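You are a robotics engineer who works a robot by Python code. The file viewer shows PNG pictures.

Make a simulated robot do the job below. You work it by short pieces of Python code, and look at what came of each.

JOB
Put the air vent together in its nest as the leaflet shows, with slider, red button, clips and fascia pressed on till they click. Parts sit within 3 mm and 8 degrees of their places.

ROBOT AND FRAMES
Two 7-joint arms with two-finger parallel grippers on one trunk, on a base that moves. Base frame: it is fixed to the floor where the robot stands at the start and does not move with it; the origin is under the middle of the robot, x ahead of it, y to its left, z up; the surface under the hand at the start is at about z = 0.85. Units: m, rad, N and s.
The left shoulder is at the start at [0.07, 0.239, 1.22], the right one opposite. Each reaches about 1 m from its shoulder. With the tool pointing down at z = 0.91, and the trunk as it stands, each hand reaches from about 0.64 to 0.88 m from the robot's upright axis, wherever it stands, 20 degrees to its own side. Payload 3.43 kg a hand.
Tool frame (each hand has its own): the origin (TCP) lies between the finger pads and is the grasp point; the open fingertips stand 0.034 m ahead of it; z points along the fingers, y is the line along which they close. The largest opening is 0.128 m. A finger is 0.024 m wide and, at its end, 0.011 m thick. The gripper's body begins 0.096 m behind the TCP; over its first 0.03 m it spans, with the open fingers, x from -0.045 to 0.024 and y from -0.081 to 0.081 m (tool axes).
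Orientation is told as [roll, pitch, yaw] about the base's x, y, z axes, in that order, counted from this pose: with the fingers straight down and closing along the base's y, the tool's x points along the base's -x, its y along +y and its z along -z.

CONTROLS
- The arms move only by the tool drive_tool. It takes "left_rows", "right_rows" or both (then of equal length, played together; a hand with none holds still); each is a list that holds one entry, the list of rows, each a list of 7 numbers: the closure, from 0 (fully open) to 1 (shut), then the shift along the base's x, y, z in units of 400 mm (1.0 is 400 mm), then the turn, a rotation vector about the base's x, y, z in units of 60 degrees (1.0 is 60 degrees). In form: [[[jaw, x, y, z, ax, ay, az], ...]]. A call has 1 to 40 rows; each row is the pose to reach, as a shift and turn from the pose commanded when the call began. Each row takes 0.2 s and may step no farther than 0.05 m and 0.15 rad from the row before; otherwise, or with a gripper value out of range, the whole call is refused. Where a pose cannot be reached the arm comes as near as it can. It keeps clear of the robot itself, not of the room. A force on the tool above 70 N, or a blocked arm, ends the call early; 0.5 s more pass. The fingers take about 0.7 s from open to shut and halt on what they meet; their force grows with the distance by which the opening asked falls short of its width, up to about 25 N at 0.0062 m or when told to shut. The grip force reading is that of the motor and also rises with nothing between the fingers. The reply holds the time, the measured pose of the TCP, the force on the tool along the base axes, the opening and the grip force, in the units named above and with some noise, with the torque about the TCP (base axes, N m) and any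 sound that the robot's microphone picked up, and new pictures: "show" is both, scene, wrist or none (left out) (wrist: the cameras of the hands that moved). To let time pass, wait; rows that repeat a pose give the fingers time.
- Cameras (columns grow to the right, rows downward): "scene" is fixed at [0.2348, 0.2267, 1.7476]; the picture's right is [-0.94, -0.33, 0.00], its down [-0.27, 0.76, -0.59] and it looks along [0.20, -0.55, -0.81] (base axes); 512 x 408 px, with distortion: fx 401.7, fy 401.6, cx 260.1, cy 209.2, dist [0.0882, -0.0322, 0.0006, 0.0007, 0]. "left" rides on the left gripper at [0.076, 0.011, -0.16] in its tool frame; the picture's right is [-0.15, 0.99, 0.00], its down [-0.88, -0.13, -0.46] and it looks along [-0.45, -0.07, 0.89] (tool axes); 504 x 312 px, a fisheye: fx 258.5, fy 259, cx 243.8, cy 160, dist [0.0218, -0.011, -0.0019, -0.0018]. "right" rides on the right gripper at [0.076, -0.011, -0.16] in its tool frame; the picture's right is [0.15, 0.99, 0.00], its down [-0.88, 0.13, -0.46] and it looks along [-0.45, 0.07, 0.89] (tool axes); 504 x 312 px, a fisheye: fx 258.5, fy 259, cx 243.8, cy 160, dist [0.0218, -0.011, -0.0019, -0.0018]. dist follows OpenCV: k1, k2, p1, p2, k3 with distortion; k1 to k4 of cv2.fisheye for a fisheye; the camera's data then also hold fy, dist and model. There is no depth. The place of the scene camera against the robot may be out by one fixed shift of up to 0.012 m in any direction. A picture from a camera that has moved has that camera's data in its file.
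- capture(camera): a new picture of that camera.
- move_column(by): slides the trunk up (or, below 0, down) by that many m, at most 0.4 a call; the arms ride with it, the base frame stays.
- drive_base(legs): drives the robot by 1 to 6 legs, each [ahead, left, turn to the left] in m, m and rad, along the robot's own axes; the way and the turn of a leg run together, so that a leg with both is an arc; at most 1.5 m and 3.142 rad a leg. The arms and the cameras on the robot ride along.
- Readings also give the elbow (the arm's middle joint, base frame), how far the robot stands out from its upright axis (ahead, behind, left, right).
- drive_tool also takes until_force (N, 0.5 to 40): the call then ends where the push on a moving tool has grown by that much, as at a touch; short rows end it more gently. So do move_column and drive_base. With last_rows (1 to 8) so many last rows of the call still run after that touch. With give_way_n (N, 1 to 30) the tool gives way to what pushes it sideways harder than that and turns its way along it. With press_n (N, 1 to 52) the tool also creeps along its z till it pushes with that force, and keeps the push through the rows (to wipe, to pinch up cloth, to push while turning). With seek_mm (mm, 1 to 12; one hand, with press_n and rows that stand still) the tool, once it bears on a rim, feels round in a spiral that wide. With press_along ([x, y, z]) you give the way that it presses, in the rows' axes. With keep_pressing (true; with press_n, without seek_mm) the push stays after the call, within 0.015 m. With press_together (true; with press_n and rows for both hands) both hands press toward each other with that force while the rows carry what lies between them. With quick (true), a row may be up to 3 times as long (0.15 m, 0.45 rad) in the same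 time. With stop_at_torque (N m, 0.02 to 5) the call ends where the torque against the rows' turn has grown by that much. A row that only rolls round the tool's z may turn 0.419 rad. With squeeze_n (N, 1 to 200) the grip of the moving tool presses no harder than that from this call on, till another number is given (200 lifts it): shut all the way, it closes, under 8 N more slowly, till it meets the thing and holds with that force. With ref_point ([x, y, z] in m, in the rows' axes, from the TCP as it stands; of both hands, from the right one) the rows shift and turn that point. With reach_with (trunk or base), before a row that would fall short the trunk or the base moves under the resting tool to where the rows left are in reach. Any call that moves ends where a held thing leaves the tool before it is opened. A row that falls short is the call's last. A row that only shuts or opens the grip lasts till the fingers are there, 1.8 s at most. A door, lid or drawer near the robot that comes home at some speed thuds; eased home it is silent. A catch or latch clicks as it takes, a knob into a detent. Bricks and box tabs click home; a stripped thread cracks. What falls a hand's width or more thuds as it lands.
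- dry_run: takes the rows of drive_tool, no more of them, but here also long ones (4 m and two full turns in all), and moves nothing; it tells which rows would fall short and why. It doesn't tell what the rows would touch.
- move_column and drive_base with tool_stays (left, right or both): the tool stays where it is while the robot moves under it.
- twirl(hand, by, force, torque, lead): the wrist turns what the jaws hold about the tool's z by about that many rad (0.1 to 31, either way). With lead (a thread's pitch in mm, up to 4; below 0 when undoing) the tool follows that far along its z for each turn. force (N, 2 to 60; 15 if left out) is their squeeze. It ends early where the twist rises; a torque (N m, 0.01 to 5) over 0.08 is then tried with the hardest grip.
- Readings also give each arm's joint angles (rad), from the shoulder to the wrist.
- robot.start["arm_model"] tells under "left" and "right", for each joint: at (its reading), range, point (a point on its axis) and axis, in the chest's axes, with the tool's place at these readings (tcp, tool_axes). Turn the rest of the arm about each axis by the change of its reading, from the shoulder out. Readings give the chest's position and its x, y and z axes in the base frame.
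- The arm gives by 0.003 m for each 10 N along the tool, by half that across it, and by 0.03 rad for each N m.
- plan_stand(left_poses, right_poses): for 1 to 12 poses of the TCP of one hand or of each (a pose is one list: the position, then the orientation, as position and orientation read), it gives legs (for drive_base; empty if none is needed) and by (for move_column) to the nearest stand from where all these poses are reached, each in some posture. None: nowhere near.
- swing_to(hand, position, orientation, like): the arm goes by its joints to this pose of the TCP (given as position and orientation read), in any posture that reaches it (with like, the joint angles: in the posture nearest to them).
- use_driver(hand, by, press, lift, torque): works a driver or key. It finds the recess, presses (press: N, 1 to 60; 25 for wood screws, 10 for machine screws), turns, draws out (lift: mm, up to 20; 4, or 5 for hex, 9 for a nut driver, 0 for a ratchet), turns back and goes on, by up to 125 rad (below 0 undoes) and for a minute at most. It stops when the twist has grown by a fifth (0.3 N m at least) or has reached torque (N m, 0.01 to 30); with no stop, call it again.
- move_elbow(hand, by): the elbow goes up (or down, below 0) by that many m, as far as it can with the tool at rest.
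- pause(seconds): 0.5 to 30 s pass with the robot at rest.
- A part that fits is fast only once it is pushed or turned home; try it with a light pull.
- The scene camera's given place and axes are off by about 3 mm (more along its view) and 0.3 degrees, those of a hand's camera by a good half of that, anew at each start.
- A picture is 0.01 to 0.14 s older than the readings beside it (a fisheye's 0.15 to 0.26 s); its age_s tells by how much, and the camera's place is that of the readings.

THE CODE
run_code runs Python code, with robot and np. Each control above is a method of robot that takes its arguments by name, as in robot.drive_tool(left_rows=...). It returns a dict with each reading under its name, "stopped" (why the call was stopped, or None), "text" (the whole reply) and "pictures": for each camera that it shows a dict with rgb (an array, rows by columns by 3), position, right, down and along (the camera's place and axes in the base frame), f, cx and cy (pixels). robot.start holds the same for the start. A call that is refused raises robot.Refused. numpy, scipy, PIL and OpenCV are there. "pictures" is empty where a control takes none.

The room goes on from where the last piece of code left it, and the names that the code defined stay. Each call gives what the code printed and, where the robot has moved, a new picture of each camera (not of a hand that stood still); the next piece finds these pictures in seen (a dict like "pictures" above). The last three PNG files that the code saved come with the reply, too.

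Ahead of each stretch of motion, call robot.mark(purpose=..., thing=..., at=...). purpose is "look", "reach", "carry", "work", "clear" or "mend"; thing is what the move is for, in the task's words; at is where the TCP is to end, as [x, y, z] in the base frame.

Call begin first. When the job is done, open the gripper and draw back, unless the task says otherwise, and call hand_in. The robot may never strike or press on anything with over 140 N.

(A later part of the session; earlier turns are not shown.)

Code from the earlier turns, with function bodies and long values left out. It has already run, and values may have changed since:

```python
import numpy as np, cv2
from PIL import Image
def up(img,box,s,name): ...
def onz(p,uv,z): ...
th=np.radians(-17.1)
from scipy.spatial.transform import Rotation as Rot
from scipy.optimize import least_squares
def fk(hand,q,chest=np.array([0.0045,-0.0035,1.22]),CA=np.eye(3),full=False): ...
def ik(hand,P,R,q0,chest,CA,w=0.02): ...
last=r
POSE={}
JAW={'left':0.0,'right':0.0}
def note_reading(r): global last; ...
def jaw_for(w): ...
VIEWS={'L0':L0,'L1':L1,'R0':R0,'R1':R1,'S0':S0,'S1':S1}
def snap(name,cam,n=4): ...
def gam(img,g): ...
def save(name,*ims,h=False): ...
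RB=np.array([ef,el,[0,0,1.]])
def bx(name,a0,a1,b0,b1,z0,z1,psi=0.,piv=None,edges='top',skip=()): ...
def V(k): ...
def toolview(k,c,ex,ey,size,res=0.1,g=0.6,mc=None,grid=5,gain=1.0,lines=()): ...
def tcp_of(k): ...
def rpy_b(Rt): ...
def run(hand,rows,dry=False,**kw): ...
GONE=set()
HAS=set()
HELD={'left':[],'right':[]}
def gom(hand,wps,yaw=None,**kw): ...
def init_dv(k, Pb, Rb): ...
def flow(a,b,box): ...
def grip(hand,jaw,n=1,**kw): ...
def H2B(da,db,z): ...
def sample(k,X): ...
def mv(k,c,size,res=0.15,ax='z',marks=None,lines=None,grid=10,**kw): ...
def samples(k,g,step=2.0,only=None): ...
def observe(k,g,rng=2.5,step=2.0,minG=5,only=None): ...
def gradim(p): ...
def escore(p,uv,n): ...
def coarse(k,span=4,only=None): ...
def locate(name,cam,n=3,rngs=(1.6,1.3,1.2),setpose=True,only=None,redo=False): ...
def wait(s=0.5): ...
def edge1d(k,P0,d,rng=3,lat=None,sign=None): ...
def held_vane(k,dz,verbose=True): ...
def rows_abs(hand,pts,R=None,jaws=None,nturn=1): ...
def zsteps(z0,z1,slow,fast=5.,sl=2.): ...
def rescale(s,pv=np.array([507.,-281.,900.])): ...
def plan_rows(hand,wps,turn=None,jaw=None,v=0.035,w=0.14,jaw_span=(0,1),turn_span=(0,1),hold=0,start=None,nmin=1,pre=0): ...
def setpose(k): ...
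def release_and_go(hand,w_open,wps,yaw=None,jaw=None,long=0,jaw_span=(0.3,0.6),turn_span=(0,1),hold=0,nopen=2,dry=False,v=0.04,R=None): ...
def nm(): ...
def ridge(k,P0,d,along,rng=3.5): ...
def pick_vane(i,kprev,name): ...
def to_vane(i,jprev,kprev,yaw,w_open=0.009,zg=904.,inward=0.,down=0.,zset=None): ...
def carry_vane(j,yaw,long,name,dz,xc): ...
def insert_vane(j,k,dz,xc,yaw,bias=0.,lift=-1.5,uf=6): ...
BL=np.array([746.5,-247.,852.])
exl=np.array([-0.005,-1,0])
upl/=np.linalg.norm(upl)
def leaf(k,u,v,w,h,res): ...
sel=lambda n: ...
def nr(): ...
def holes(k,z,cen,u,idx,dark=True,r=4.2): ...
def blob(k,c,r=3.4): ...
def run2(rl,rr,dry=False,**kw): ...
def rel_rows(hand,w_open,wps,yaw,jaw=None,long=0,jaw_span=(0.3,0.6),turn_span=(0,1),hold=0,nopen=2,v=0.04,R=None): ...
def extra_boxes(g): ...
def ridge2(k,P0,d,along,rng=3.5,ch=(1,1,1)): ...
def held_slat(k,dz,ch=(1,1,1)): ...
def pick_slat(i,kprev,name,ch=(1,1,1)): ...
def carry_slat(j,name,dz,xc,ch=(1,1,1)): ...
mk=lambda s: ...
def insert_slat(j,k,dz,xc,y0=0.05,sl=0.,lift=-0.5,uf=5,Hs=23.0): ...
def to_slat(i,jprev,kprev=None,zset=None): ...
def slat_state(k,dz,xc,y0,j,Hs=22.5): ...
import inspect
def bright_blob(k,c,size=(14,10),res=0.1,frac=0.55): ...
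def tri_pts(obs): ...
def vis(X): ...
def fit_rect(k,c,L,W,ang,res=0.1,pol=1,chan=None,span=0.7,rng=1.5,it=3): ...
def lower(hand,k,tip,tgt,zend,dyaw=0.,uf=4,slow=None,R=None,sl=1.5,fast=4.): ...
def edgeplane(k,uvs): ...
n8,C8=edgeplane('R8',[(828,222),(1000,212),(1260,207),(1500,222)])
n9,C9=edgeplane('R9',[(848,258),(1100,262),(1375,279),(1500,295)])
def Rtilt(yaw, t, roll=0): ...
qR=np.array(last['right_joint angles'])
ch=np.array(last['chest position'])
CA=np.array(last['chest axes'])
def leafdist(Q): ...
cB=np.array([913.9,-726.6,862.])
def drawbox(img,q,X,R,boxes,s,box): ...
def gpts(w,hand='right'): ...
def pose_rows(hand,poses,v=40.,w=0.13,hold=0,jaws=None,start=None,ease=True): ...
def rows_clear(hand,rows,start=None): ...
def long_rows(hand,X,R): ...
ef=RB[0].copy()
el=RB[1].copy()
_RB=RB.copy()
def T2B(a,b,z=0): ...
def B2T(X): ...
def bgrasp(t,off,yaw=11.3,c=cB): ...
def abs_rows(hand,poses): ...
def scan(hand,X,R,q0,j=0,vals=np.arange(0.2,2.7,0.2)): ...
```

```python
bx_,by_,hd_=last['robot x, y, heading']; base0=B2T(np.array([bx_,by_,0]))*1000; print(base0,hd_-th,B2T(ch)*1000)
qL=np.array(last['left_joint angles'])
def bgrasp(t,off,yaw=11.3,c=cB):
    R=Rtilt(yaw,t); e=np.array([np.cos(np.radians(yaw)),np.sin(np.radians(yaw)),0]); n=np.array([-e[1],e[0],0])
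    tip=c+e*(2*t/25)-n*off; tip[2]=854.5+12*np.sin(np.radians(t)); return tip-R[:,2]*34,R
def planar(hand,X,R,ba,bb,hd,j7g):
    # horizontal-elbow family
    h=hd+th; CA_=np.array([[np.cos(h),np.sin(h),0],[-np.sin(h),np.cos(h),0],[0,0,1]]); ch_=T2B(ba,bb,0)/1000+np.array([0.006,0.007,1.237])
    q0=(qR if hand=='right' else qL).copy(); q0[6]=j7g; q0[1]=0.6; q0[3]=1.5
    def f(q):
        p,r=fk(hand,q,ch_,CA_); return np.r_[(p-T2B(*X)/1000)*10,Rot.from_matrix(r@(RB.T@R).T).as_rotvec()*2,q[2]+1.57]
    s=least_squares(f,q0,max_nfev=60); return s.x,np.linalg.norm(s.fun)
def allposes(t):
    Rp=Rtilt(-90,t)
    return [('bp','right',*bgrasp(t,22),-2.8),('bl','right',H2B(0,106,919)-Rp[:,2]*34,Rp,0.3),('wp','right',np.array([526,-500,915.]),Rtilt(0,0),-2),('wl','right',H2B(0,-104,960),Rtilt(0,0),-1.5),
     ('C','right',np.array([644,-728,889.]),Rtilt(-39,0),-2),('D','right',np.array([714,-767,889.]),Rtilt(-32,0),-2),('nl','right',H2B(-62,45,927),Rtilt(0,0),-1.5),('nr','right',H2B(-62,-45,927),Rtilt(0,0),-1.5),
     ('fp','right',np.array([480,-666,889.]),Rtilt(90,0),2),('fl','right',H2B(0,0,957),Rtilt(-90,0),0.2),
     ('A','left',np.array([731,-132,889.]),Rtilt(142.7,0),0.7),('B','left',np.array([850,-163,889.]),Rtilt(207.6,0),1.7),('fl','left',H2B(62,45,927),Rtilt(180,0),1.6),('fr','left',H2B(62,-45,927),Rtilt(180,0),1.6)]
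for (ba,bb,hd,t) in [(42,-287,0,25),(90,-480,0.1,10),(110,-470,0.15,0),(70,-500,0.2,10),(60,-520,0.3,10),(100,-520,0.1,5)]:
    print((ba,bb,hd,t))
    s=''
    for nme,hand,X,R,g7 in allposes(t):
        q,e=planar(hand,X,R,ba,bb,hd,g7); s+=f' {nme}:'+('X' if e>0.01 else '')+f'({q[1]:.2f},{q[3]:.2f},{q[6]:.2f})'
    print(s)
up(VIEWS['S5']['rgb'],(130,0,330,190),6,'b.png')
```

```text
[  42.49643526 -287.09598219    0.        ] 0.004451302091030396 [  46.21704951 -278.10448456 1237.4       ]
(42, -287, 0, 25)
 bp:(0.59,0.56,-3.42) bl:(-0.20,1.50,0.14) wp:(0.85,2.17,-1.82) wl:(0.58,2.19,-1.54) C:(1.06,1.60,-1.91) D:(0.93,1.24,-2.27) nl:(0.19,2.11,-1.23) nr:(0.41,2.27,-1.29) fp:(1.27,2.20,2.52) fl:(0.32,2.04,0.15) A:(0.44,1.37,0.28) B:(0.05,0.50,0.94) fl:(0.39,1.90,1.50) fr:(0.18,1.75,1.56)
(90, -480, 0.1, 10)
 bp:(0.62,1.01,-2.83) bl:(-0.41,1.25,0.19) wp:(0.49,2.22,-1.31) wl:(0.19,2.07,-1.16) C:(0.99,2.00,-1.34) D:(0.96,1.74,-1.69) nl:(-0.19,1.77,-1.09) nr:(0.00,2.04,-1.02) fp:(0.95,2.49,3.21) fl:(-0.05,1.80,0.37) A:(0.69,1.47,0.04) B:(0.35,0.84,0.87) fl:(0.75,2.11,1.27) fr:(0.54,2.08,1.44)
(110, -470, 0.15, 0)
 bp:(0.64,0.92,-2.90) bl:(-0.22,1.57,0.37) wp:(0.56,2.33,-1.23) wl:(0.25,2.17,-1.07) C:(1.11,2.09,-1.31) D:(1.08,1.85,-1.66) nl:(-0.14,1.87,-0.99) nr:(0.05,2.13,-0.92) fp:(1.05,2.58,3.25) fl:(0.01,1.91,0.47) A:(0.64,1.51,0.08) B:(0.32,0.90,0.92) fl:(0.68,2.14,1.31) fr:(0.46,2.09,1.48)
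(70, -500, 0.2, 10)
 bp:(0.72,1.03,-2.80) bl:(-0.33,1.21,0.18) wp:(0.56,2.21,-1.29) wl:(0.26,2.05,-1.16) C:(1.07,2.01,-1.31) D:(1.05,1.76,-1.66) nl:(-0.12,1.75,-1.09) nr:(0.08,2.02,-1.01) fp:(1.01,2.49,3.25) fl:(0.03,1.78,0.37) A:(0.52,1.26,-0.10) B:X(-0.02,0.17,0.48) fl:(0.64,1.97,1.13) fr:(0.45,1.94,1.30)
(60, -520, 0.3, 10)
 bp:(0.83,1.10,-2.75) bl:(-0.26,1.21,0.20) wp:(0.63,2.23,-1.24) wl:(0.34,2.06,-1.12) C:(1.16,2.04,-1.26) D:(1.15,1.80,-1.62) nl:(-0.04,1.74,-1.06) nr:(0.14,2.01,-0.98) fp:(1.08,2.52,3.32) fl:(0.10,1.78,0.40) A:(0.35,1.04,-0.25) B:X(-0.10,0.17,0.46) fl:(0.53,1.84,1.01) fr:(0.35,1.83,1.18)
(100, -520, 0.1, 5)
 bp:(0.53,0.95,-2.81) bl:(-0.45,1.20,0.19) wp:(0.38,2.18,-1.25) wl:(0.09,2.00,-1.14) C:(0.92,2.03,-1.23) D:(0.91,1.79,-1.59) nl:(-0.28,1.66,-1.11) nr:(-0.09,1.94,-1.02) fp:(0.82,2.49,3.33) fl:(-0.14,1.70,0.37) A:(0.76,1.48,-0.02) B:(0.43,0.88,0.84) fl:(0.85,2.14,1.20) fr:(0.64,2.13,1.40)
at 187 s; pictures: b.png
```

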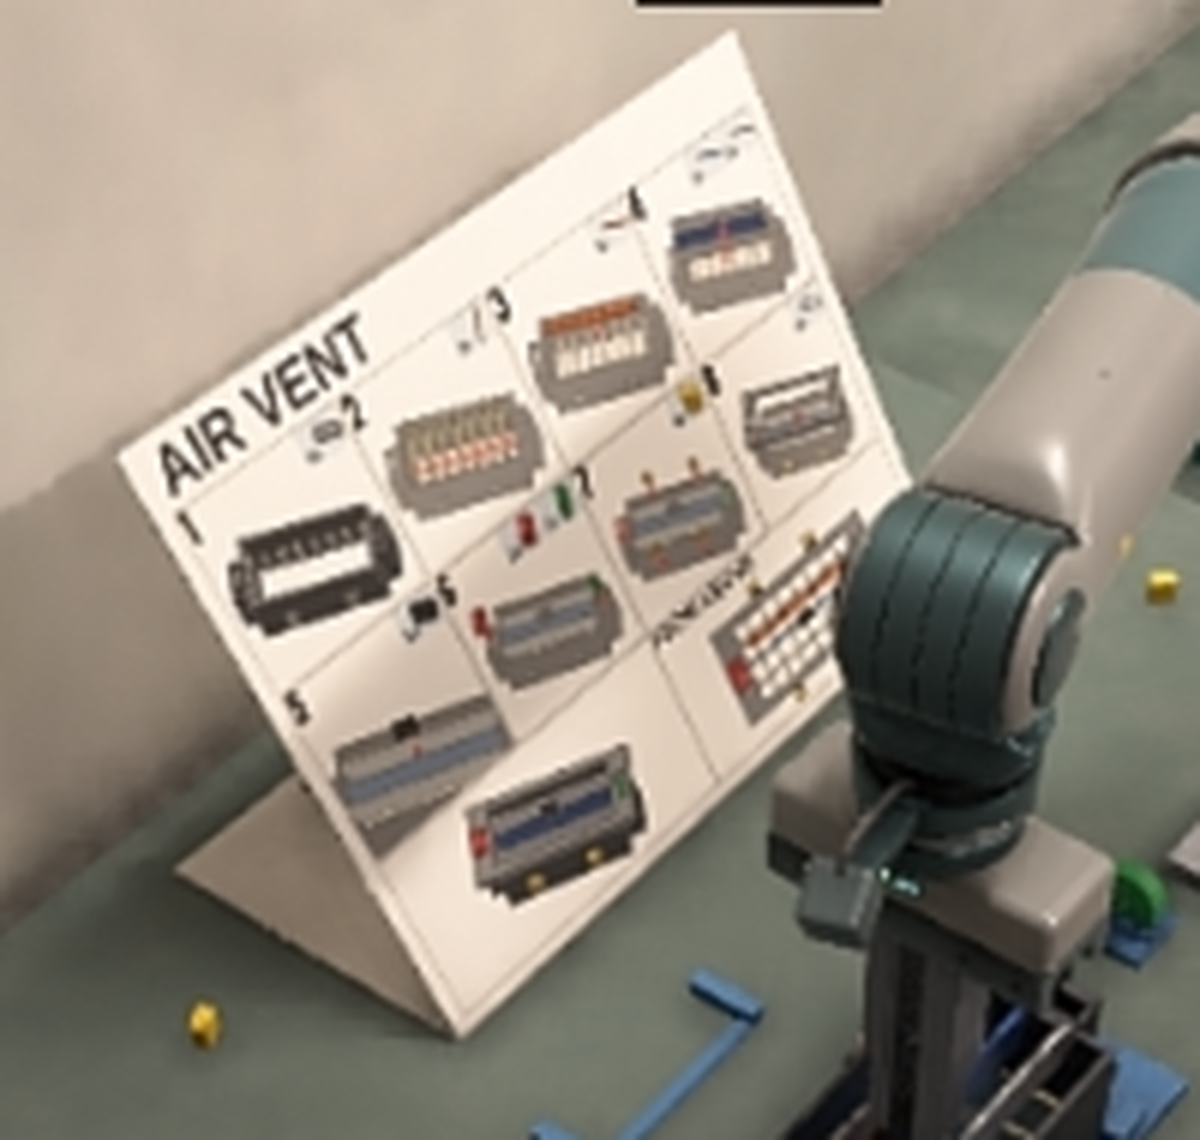

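```python
def leafdist(Q):
    p=Q[:,[0,2]]; d=np.full(len(Q),1e9)
    for A,B in(((742,853),(915.5,1106)),((742,853),(930,853))):
        A=np.array(A,float);B=np.array(B,float); e=B-A; t_=np.clip((p-A)@e/(e@e),0,1); d=np.minimum(d,np.linalg.norm(p-A-t_[:,None]*e,axis=1)-2)
    f=np.clip((Q[:,2]-852)/252,0,1); br=-669-10*f; bl=-246-0*f
    return np.hypot(np.maximum(d,0),np.maximum(0,np.maximum(br-Q[:,1],Q[:,1]-bl)))
for t in (8,10):
  for off in (14,22):
    X,R=bgrasp(t,off); g=gpts(40+2*off); 
    for dzz in (0,28,60):
        Q=X-R[:,2]*dzz+g@R.T; dd=leafdist(Q); print(t,off,dzz,X.round(1),'clear',dd.min().round(1),g[dd.argmin()].round(0),'amax',Q[:,0].max().round(0))
for (ba,bb,hd,t) in [(110,-460,0.2,10),(100,-450,0.2,10),(110,-440,0.2,10),(120,-450,0.15,10),(110,-470,0.22,10)]:
    s=str((ba,bb,hd,t))
    for nme,hand,X,R,g7 in allposes(t):
        q,e=planar(hand,X,R,ba,bb,hd,g7); s+=f' {nme}:'+('X' if e>0.01 else '')+f'({q[1]:.2f},{q[3]:.2f},{q[6]:.2f})'
    print(s)
Image.fromarray(gam(VIEWS['L1']['rgb'],0.7).astype(np.uint8)).resize((1512,936),Image.LANCZOS).save('a.png')
up(gam(VIEWS['S5']['rgb'],0.7).astype(np.uint8),(230,100,512,408),4,'b.png')
```

```text
8 14 0 [ 912.6 -741.1  889.8] clear 6.6 [  11.   66. -145.] amax 949.0
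8 14 28 [ 912.6 -741.1  889.8] clear 1.6 [ -11.   66. -145.] amax 945.0
8 14 60 [ 912.6 -741.1  889.8] clear 0.0 [ -25.   66. -132.] amax 940.0
8 22 0 [ 914.2 -749.   889.8] clear 14.5 [  11.   66. -145.] amax 950.0
8 22 28 [ 914.2 -749.   889.8] clear 9.2 [ -16.   66. -145.] amax 946.0
8 22 60 [ 914.2 -749.   889.8] clear 6.5 [ -25.   66. -132.] amax 942.0
10 14 0 [ 911.6 -741.3  890.1] clear 6.7 [   7.   66. -145.] amax 944.0
10 14 28 [ 911.6 -741.3  890.1] clear 1.1 [ -20.   66. -145.] amax 939.0
10 14 60 [ 911.6 -741.3  890.1] clear 0.2 [ -25.   66. -123.] amax 934.0
10 22 0 [ 913.2 -749.2  890.1] clear 14.5 [   2.   66. -145.] amax 946.0
10 22 28 [ 913.2 -749.2  890.1] clear 9.1 [ -20.   66. -145.] amax 941.0
10 22 60 [ 913.2 -749.2  890.1] clear 8.0 [ -25.   66. -123.] amax 935.0
(110, -460, 0.2, 10) bp:(0.87,1.24,-2.75) bl:(-0.25,1.47,0.36) wp:(0.64,2.38,-1.21) wl:(0.32,2.23,-1.03) C:(1.20,2.12,-1.32) D:(1.18,1.88,-1.67) nl:(-0.07,1.94,-0.94) nr:(0.11,2.19,-0.87) fp:(1.15,2.61,3.24) fl:(0.09,1.97,0.51) A:(0.55,1.47,0.07) B:(0.21,0.81,0.89) fl:(0.59,2.09,1.30) fr:(0.38,2.04,1.46)
(100, -450, 0.2, 10) bp:(0.85,1.18,-2.80) bl:(-0.22,1.49,0.35) wp:(0.68,2.36,-1.26) wl:(0.36,2.23,-1.07) C:(1.21,2.09,-1.36) D:(1.18,1.83,-1.71) nl:(-0.04,1.95,-0.96) nr:(0.15,2.20,-0.90) fp:(1.18,2.58,3.19) fl:(0.12,1.98,0.49) A:(0.52,1.43,0.07) B:(0.16,0.73,0.85) fl:(0.56,2.06,1.30) fr:(0.35,2.00,1.45)
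(110, -440, 0.2, 10) bp:(0.89,1.22,-2.79) bl:(-0.20,1.55,0.39) wp:(0.70,2.40,-1.24) wl:(0.37,2.28,-1.04) C:(1.24,2.11,-1.37) D:(1.21,1.86,-1.72) nl:(-0.03,2.00,-0.92) nr:(0.15,2.25,-0.87) fp:(1.22,2.61,3.18) fl:(0.13,2.03,0.52) A:(0.52,1.48,0.11) B:(0.19,0.82,0.92) fl:(0.55,2.09,1.34) fr:(0.33,2.02,1.49)
(120, -450, 0.15, 10) bp:(0.82,1.23,-2.76) bl:(-0.29,1.49,0.36) wp:(0.61,2.38,-1.22) wl:(0.28,2.24,-1.04) C:(1.16,2.12,-1.34) D:(1.13,1.87,-1.68) nl:(-0.11,1.95,-0.94) nr:(0.07,2.20,-0.88) fp:(1.12,2.61,3.22) fl:(0.05,1.98,0.51) A:(0.63,1.56,0.14) B:(0.32,0.98,1.00) fl:(0.64,2.16,1.37) fr:(0.42,2.10,1.54)
(110, -470, 0.22, 10) bp:(0.89,1.26,-2.72) bl:(-0.25,1.45,0.36) wp:(0.64,2.38,-1.19) wl:(0.32,2.23,-1.02) C:(1.21,2.14,-1.29) D:(1.19,1.90,-1.64) nl:(-0.08,1.92,-0.94) nr:(0.11,2.18,-0.86) fp:(1.14,2.62,3.28) fl:(0.08,1.96,0.52) A:(0.53,1.44,0.04) B:(0.18,0.76,0.85) fl:(0.59,2.08,1.27) fr:(0.38,2.04,1.43)
at 187 s; pictures: a.png, b.png
```

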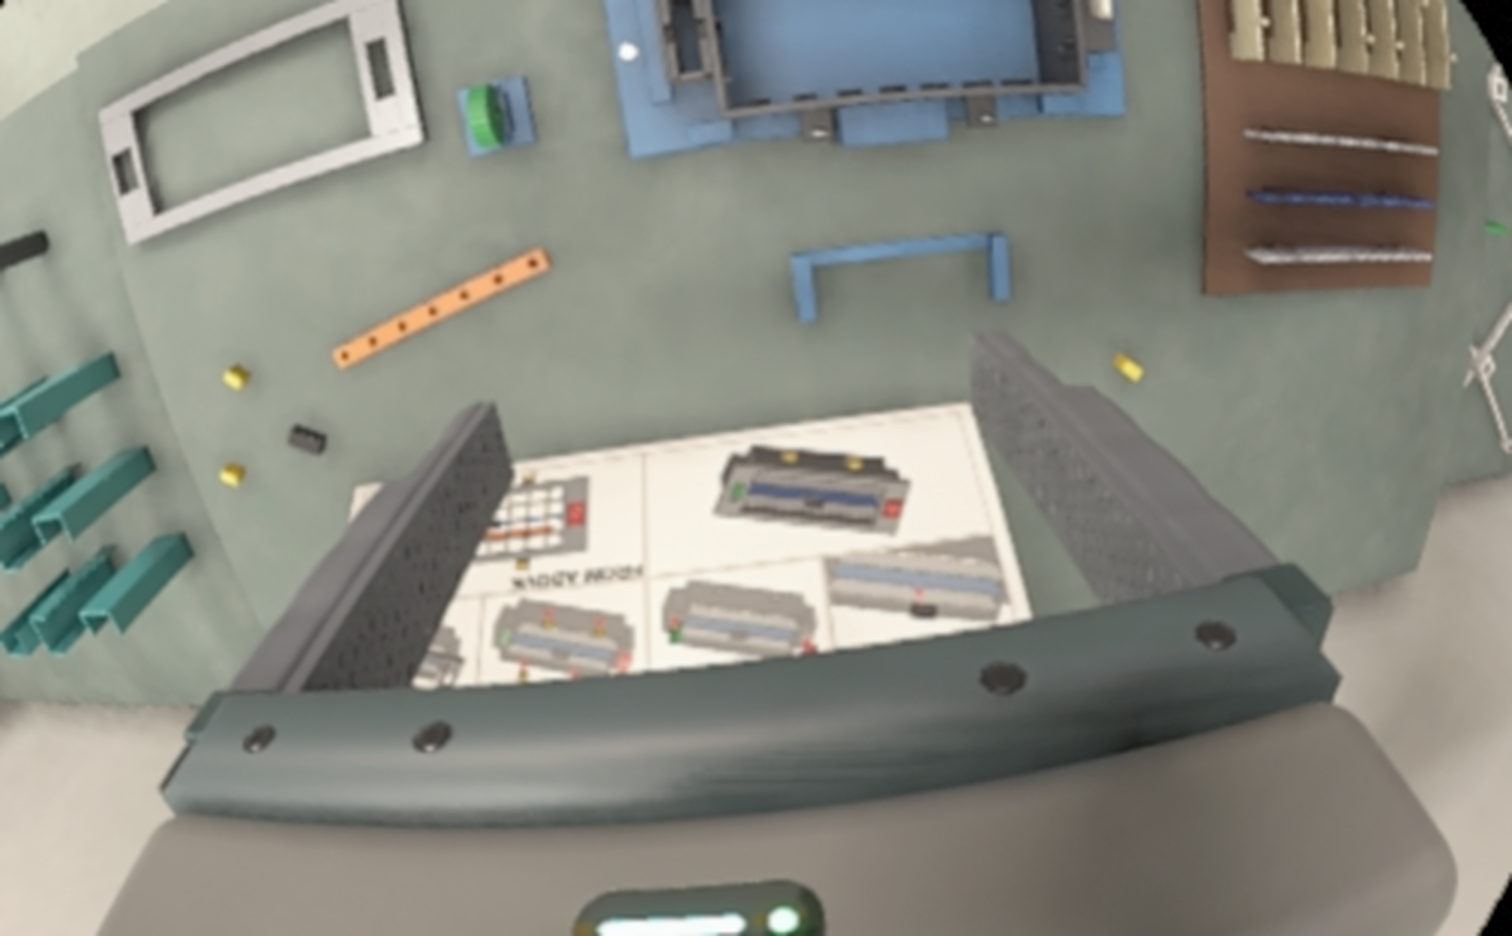

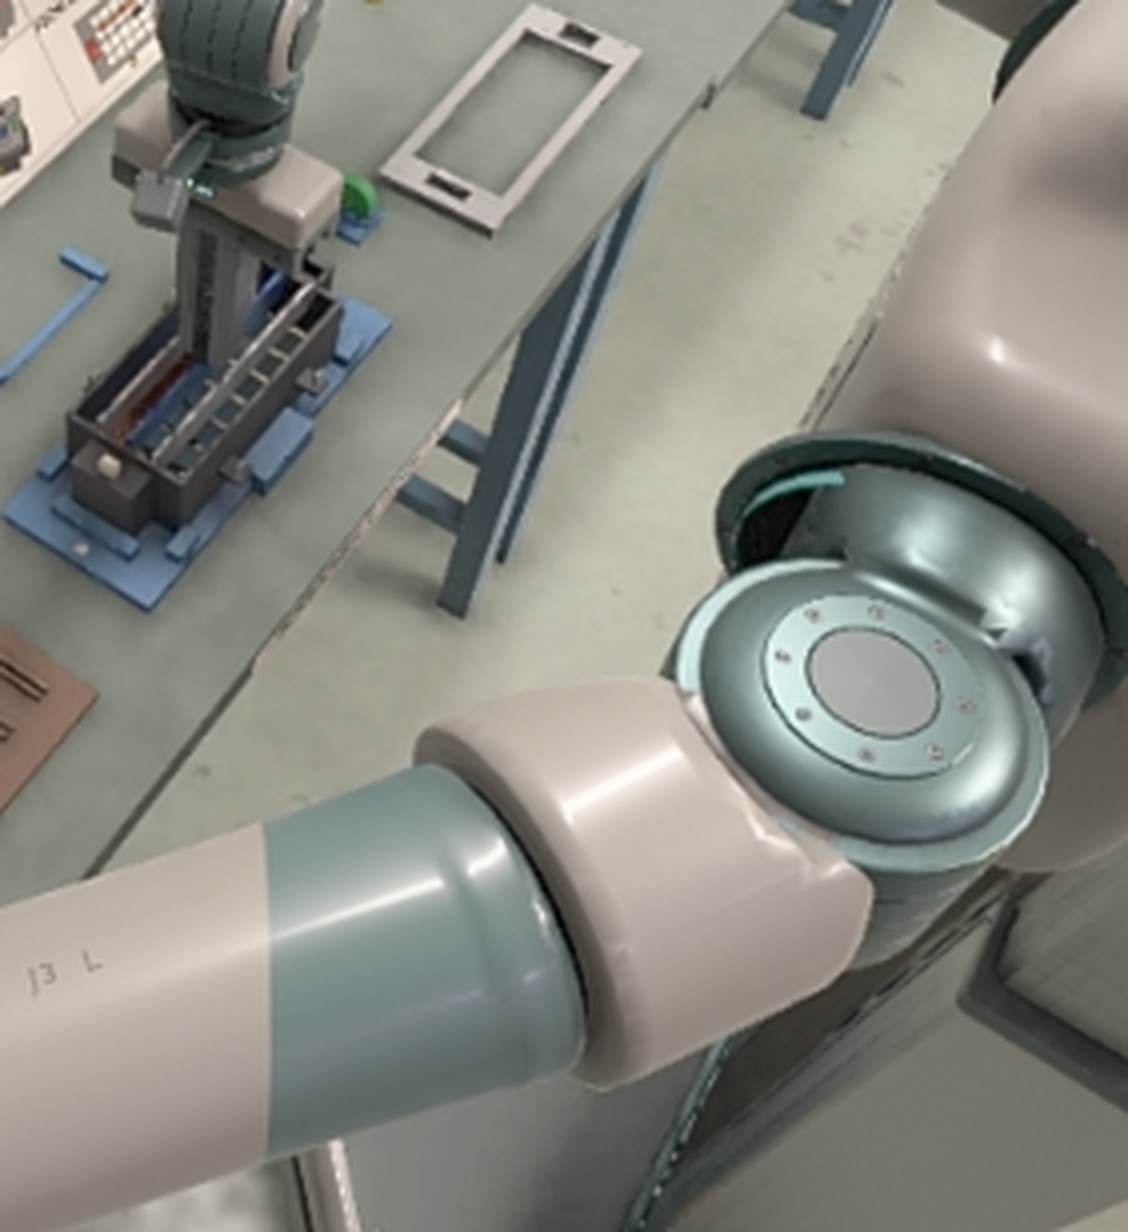

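```python
X=B2T(POSE['right'][0])*1000
robot.mark(purpose='clear',thing='slider',at=[float(x) for x in T2B(510,-300,1010)/1000])
rows=rel_rows('right',0.019,[(X[0],X[1],985),(510,-300,1010)],-85,jaw=jaw_for(0.035),jaw_span=(0.5,1),turn_span=(0.5,1),nopen=2,hold=0)
r=run('right',rows)
HELD['right']=[]
k=nr(); p=snap(k,'right',3); print(k)
save('a.png',mv(k,H2B(0,0,932),(110,70),0.12,'z',g=0.6,grid=10) if False else np.array(Image.fromarray(gam(p['rgb'],0.7).astype(np.uint8)).resize((1008,624),Image.LANCZOS)))
d=np.array([105,-450])-base0[:2]; h0=hd_-th; turn=0.2-h0; a_=-(h0+turn/2)
v=np.array([[np.cos(a_),-np.sin(a_)],[np.sin(a_),np.cos(a_)]])@d/np.sinc(turn/2/np.pi)/1000; print(v,turn)
Xg,Rg=bgrasp(10,22)
robot.mark(purpose='reach',thing='red button',at=[float(x) for x in T2B(*Xg)/1000])
r=robot.drive_base(legs=[[float(v[0]),float(v[1]),float(turn)]]); note_reading(r); print(r['text'])
bx_,by_,hd_=last['robot x, y, heading']; print(B2T(np.array([bx_,by_,0]))*1000,hd_-th)
for h in POSE: print(h,B2T(POSE[h][0])*1000,rpy_b(RB@POSE[h][1]))
```

```text
t=189.1 right bench=[ 0.5124 -0.3011  1.0069] rp=[-0.003 -0.003] yaw=-85.34 F=[ 0.4  0.7 -0.6] M=[ 0.   -0.04  0.01] w=0.0353 g=0.0 stop=None
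   > right joints allow a turn about the tool's z of: [2.967, -2.967]
R13
[ 0.04562595 -0.16870059] 0.19554869790896962
clock: 191.4
left_position: [0.6061, -0.107, 0.9955]
left_orientation: [0.005, 0.005, 2.386]
left_wrist_force: [0.3, 0.6, 0.5]
left_moment: [0.0, 0.02, 0.03]
left_width: 0.0298
left_grip_force: 0.0
left_joint angles: [1.539, 1.051, -1.531, 1.723, -1.583, 1.58, 0.019]
left_elbow: [0.3367, 0.1046, 1.2284]
right_position: [0.4334, -0.5241, 1.0049]
right_orientation: [-0.005, -0.003, -1.592]
right_wrist_force: [0.2, 0.6, 0.2]
right_moment: [-0.03, 0.01, -0.02]
right_width: 0.0353
right_grip_force: 0.2
right_joint angles: [1.571, 0.358, -1.55, 2.073, -1.56, 1.592, 0.063]
right_elbow: [0.4147, -0.8613, 1.2394]
trunk travel left (down, up): [-0.716, 0.224]
robot x, y, heading: [-0.0344, -0.453, -0.097]
stands out: [0.677, 0.299, 0.671, 0.418]
chest position: [-0.0266, -0.454, 1.236]
chest axes: [[0.9948, -0.1018, -0.004], [0.1018, 0.9948, -0.0017], [0.0042, 0.0013, 1.0]]
[ 100.32098762 -443.08922289    0.        ] 0.20145130209103038
left [610.76846107  75.94798854 995.5       ] [  0.2864789    0.2864789  153.80772992]
right [ 568.34722707 -373.4940421  1004.9       ] [ -0.2864789   -0.17188734 -74.11488098]
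at 191 s; pictures: scene, right, left, a.png
```

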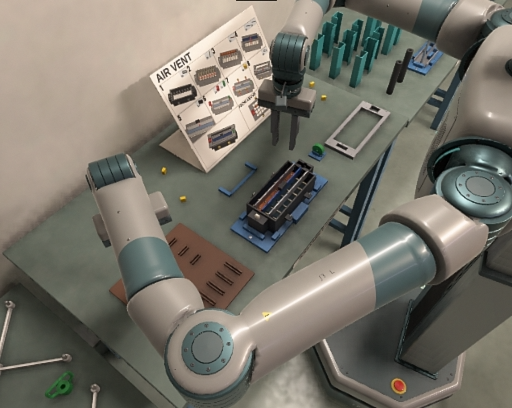

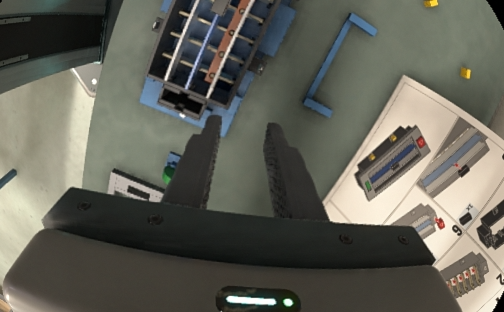

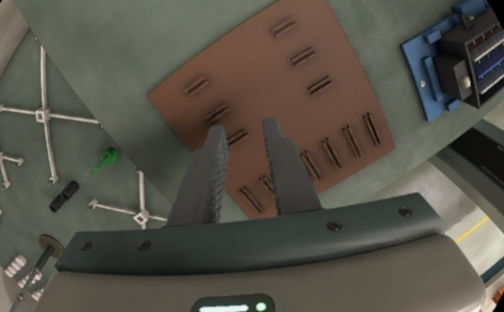

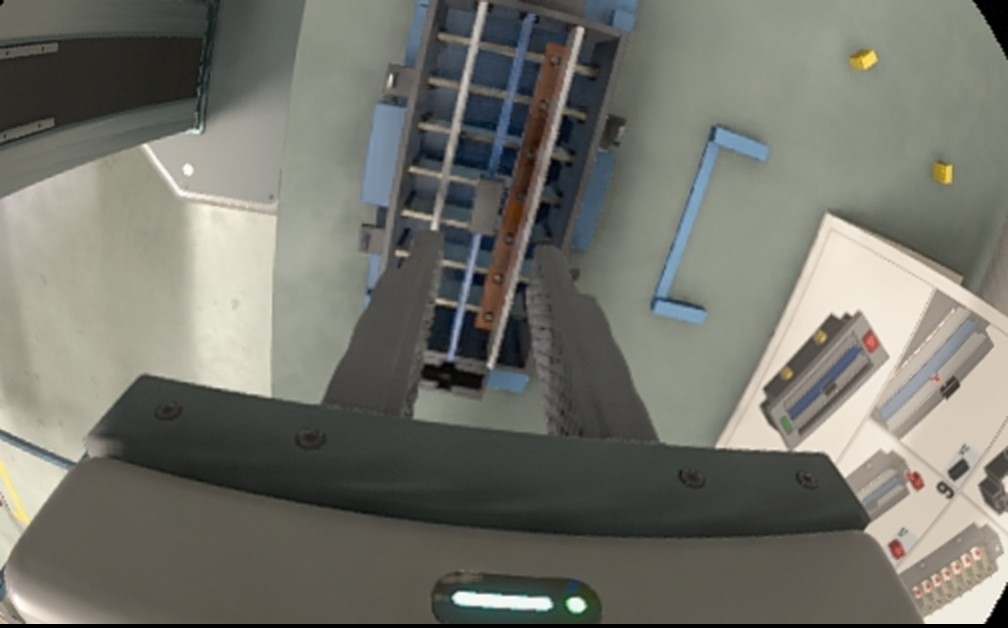

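```python
ch=np.array(last['chest position']); CA=np.array(last['chest axes']); qR=np.array(last['right_joint angles']); qL=np.array(last['left_joint angles'])
_eb3=extra_boxes
def extra_boxes(g):
    B=_eb3(g); hp=np.radians(g['hpsi']); pv=(g['ha'],g['hb'])
    b=bx('slider',g['ha']-6,g['ha']+6,-281.4-12.2,-281.4+12.2,927,939,hp,pv,'none'); b['need']=True; B.append(b)
    return B
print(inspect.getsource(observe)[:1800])
print('post',[(B2T(onz(V('R8'),(u/3,v/3),0.852))*1000).round(0) for u,v in((1030,615),(1068,598))])
print('posts R1',[(B2T(onz(V('R1'),(u/3,v/3),0.852))*1000).round(0) for u,v in((525,428),(522,520),(483,280))])
print('posts L1',[(B2T(onz(V('L1'),(u/3,v/3),0.852))*1000).round(0) for u,v in((117,365),(153,460),(190,547))])
```

```text
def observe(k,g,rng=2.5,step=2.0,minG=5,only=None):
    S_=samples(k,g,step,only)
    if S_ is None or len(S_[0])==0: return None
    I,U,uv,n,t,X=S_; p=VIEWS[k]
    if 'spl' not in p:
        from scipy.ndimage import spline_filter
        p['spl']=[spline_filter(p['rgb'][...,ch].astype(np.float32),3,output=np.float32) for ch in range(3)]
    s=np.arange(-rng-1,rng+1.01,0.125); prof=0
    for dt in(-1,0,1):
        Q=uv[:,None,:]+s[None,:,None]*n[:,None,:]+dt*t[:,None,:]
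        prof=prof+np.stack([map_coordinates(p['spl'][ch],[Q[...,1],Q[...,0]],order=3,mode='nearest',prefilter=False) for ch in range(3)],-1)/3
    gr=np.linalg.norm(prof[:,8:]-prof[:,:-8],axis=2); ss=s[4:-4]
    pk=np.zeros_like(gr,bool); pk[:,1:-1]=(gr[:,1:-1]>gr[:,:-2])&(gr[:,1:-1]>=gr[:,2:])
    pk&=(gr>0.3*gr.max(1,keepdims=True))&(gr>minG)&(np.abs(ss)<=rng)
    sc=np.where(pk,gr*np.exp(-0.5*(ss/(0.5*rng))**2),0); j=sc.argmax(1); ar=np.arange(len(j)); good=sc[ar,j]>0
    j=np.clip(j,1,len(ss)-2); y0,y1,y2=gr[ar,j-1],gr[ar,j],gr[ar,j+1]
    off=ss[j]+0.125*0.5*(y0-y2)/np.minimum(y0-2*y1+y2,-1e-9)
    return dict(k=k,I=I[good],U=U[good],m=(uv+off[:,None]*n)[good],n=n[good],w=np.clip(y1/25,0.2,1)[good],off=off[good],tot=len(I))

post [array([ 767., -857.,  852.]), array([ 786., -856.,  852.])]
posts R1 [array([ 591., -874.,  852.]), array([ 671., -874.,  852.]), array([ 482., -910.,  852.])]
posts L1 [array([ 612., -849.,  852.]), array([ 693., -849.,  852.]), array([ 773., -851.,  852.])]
at 191 s; pictures: none, as the robot has not moved
```

```python
_eb4=_eb3
def extra_boxes(g):
    B=_eb4(g); hp=np.radians(g['hpsi']); pv=(g['ha'],g['hb'])
    b=bx('slider',g['ha']-5.2,g['ha']+5.2,-281.4-12,-281.4+12,927,939,hp,pv,'top'); b['need']=True; B.append(b)
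    return B
HAS.add('slider')
k=nr(); locate(k,'right'); kb0=k
Xg,Rg=bgrasp(10,22); Xh=Xg-Rg[:,2]*45+np.array([0,-14,0])
rows=pose_rows('right',[((690,-630,1005),Rtilt(-35,4)),((810,-765,985),Rtilt(2,9)),(Xh,Rg)],v=42,jaws=[jaw_for(0.04),jaw_for(0.06),jaw_for(0.086)],hold=3)
print(rows_clear('right',rows).T); r=run('right',rows,dry=True)
if 'short' not in r['text']:
    r=run('right',rows)
    k=nr(); p=snap(k,'right',5); p['dr']=POSE['right']; p['gone']=tuple(GONE); p['has']=tuple(HAS); p['held']=[]; print(k); kb1=k
    init_dv(k,B2T(p['dr'][0])*1000,RB@p['dr'][1]); print(tcp_of(k)[0],last['right_joint angles'])
    Image.fromarray(gam(p['rgb'],0.7).astype(np.uint8)).resize((1512,936),Image.LANCZOS).save('a.png')
    save('b.png',mv(k,(914,-727,872),(60,60),0.1,'z',g=0.8,grid=5))
```

```text
R14 TCP [ 566.7  -371.35 1005.38] rpy [ 2.000e-02 -5.400e-01 -7.407e+01] | reckoned [ 568.35 -373.49 1004.9 ] [ -0.29  -0.17 -74.11] n 1047 / 1069 med 0.28
[[173. 161. 149. 135. 120. 105.  88.  72.  57.  42.  38.  44.  42.  28.
   22.  22.  22.  22.  22.  22.]
 [971. 971. 971. 971. 971. 971. 970. 970. 968. 965. 961. 955. 944. 926.
  911. 901. 899. 899. 899. 899.]
 [646. 660. 674. 689. 704. 720. 736. 751. 764. 781. 799. 821. 857. 893.
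  918. 934. 938. 938. 938. 938.]]
20 rows; every row is in reach
t=196.5 right bench=[ 0.9088 -0.766   0.9338] rp=[ 0.001 -0.169] yaw=11.03 F=[-0.  -0.3 -0.8] M=[ 0.02 -0.    0.05] w=0.0863 g=0.0 stop=None
   > left_mean force: [-0.14, 0.13, -0.08]
   > right_mean force: [0.35, 0.24, 0.2]
   > right joints allow a turn about the tool's z of: [5.76, -0.175]
R15
[ 905.54303297 -764.70479515  934.38359062] [1.482, 0.913, -1.595, 1.262, -1.656, 1.302, -2.775]
at 197 s; pictures: scene, right, a.png, b.png
```

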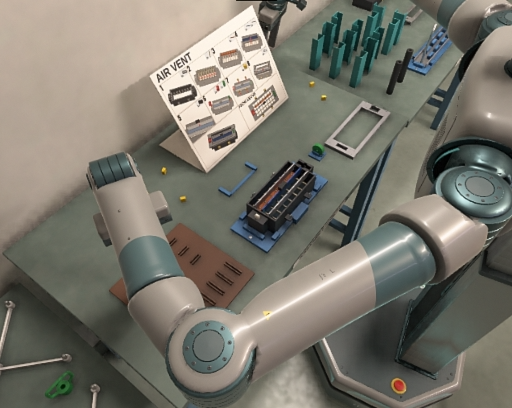

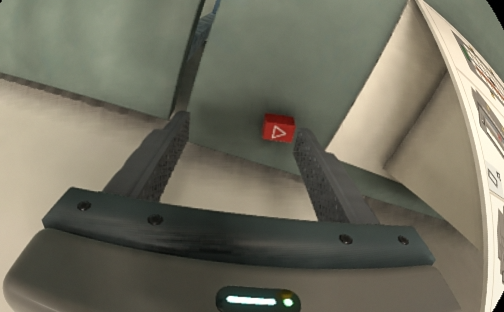

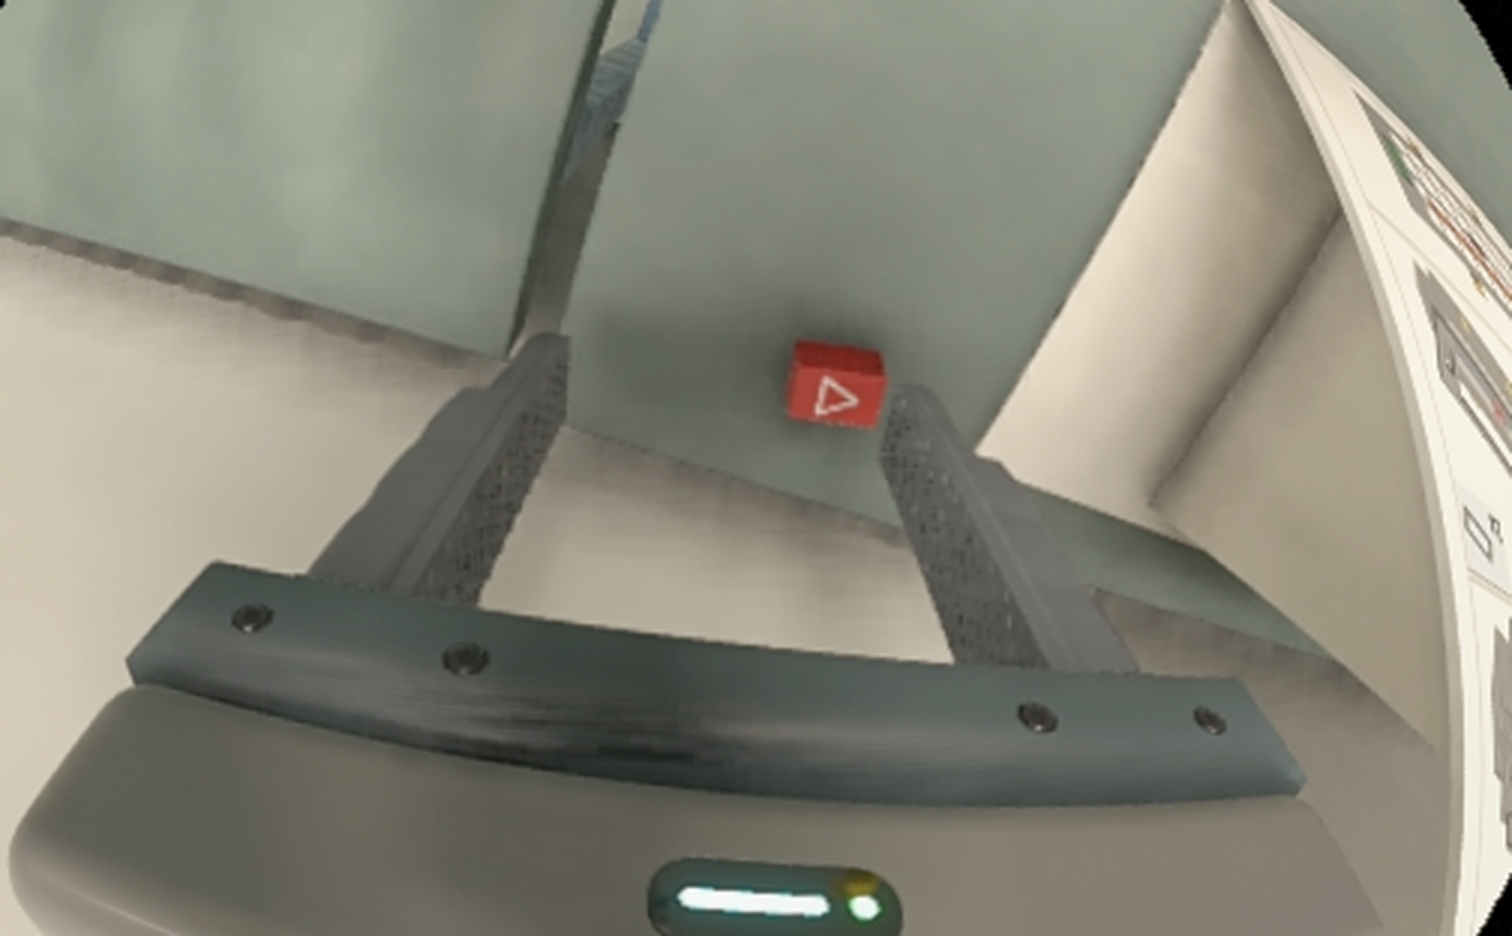

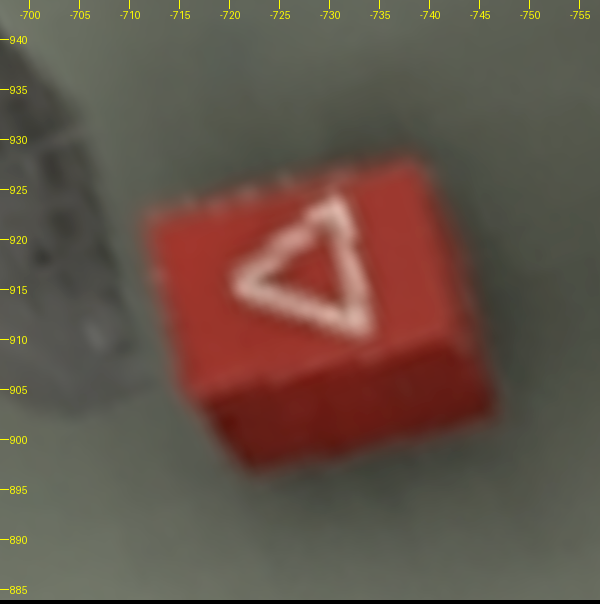

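```python
n15,C15=edgeplane(kb1,[(1245,0),(1343,210),(1410,450),(1443,720)])
for z in [900,950,1000,1050]:
    Pz=BL+upl*(z-BL[2])/upl[2]; print(z,(Pz+exl*((C15-Pz)@n15)/(exl@n15)).round(1))
print('base plate edge',[(B2T(onz(V(kb1),(u/3,v/3),0.854))*1000).round(1) for u,v in((1228,0),(1100,240),(975,450))])
# edge line from the planes of two views
for n_,C_ in((n8,C8),(n9,C9)):
    for z in (900,1000,1050):
        print(z,np.linalg.solve(np.array([n15,n_,[0,0,1]]),np.array([n15@C15,n_@C_,z])).round(1),end=' ')
    print()
c_,L_,W_,a_=fit_rect(kb1,(917.5,-726.5,870),28,18.6,101.4,chan=(1,0,0)); print(c_,L_,W_,a_)
```

```text
900 [ 777.1 -650.2  900. ]
950 [ 811.  -639.8  950. ]
1000 [ 845.  -629.5 1000. ]
1050 [ 879.  -619.2 1050. ]
base plate edge [array([ 749.8, -664.1,  854. ]), array([ 839.9, -664.9,  854. ]), array([ 927.4, -664.6,  854. ])]
900 [ 769.1 -666.4  900. ] 1000 [ 826.7 -666.7 1000. ] 1050 [ 855.5 -666.8 1050. ] 
900 [ 768.5 -667.5  900. ] 1000 [ 826.2 -667.7 1000. ] 1050 [ 855.  -667.8 1050. ] 
[ 917.28457813 -726.43153595  870.        ] 28.91312099395256 19.255743599884948 102.19123288151144
at 197 s; pictures: none, as the robot has not moved
```

```python
def leafdist(Q):
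    p=Q[:,[0,2]]; d=np.full(len(Q),1e9)
    for A,B in(((741,853),(888,1106)),((744,853),(905,1106)),((742,853),(930,853))):
        A=np.array(A,float);B=np.array(B,float); e=B-A; t_=np.clip((p-A)@e/(e@e),0,1); d=np.minimum(d,np.linalg.norm(p-A-t_[:,None]*e,axis=1)-2)
    return np.hypot(np.maximum(d,0),np.maximum(0,np.maximum(-669-Q[:,1],Q[:,1]+245)))
cB=np.array([917.3,-726.5,861.]); Xg,Rg=bgrasp(10,15,yaw=11.6,c=cB); print(Xg)
rows=pose_rows('right',[(Xg-Rg[:,2]*24+np.array([0,-1.5,0]),Rg),(Xg,Rg)],v=14,jaws=[jaw_for(0.076),jaw_for(0.072)],hold=0)
print(rows_clear('right',rows).T)
r=run('right',rows,until_force=6)
k=nr(); p=snap(k,'right',3); p['dr']=POSE['right']; p['gone']=tuple(GONE); p['has']=tuple(HAS); p['held']=[]; print(k)
save('a.png',toolview(k,(0,0,20),(0,1,0),(-1,0,0),(110,60),0.1))
```

```text
[ 915.31637948 -742.2199381   890.06724173]
[[ 22.  16.  15.  16.  17.]
 [893. 884. 873. 861. 855.]
 [940. 942. 945. 947. 948.]]
t=199.1 right bench=[ 0.9176 -0.7444  0.8895] rp=[-0.002 -0.169] yaw=11.60 F=[0.  0.3 0.4] M=[0.   0.   0.02] w=0.0724 g=0.1 stop=None
   > right joints allow a turn about the tool's z of: [5.76, -0.175]
R16
at 199 s; pictures: scene, right, a.png
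```

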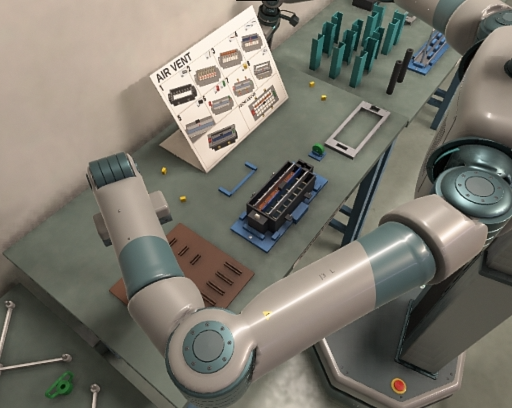

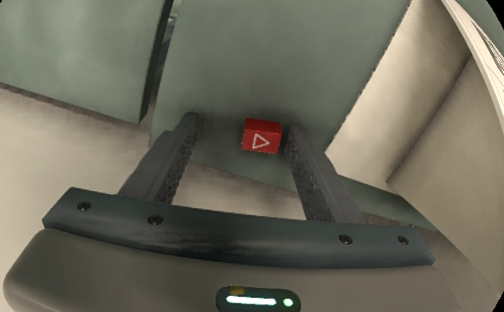

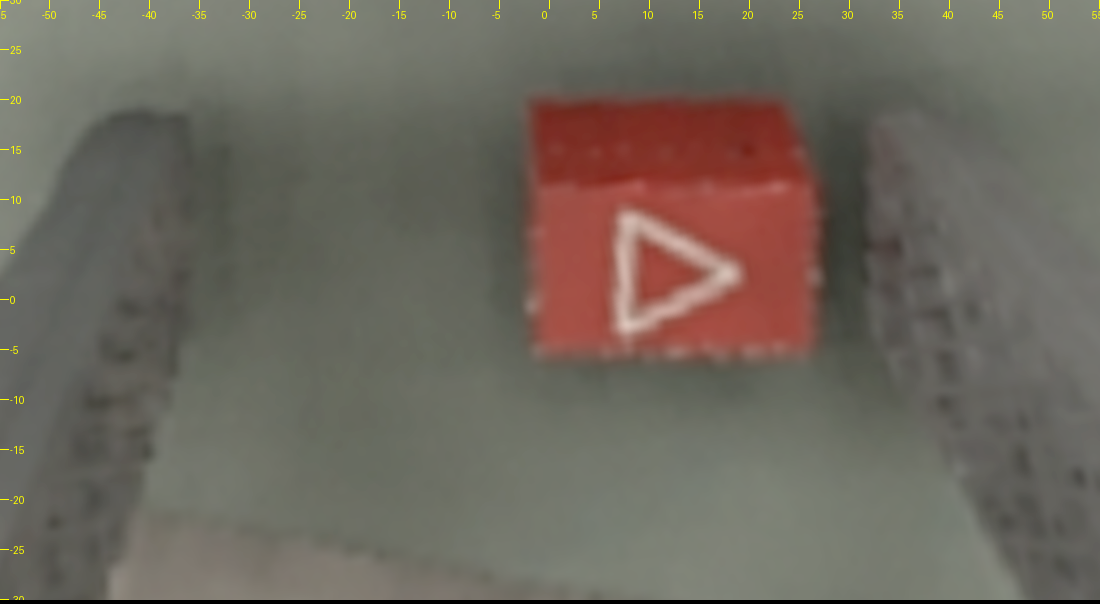

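```python
r=run('right',[[jaw_for(w),0,0,0,0,0,0] for w in(0.06,0.048,0.036,0.026)]+[[1,0,0,0,0,0,0]])
k=nr(); p=snap(k,'right',4); p['dr']=POSE['right']; p['gone']=tuple(GONE); p['has']=tuple(HAS); p['held']=[]; print(k); kbg=k
init_dv(k,B2T(p['dr'][0])*1000,RB@p['dr'][1])
save('a.png',toolview(k,(0,0,20),(0,1,0),(-1,0,0),(60,50),0.1),mv(k,(920,-741,870),(50,50),0.1,'z',g=0.8,grid=5),h=True)
ims=[mv(k,H2B(0,106,923),(32,32),0.12,'z',g=0.8,grid=5) for k in ['L31','L30','L29','L25','L35','L34','L8','R11']]
save('b.png',np.hstack(ims[:4]),np.hstack(ims[4:]))
```

```text
t=201.3 right bench=[ 0.9175 -0.7442  0.8891] rp=[ 0.004 -0.173] yaw=11.71 F=[-0.6  0.1  0.5] M=[-0.04 -0.02 -0.05] w=0.0281 g=24.7 stop=None
   > left_mean force: [-0.07, 0.09, 0.26]
   > right_mean force: [0.0, -0.17, 0.04]
   > right joints allow a turn about the tool's z of: [5.76, -0.175]
R17
at 201 s; pictures: scene, right, a.png, b.png
```

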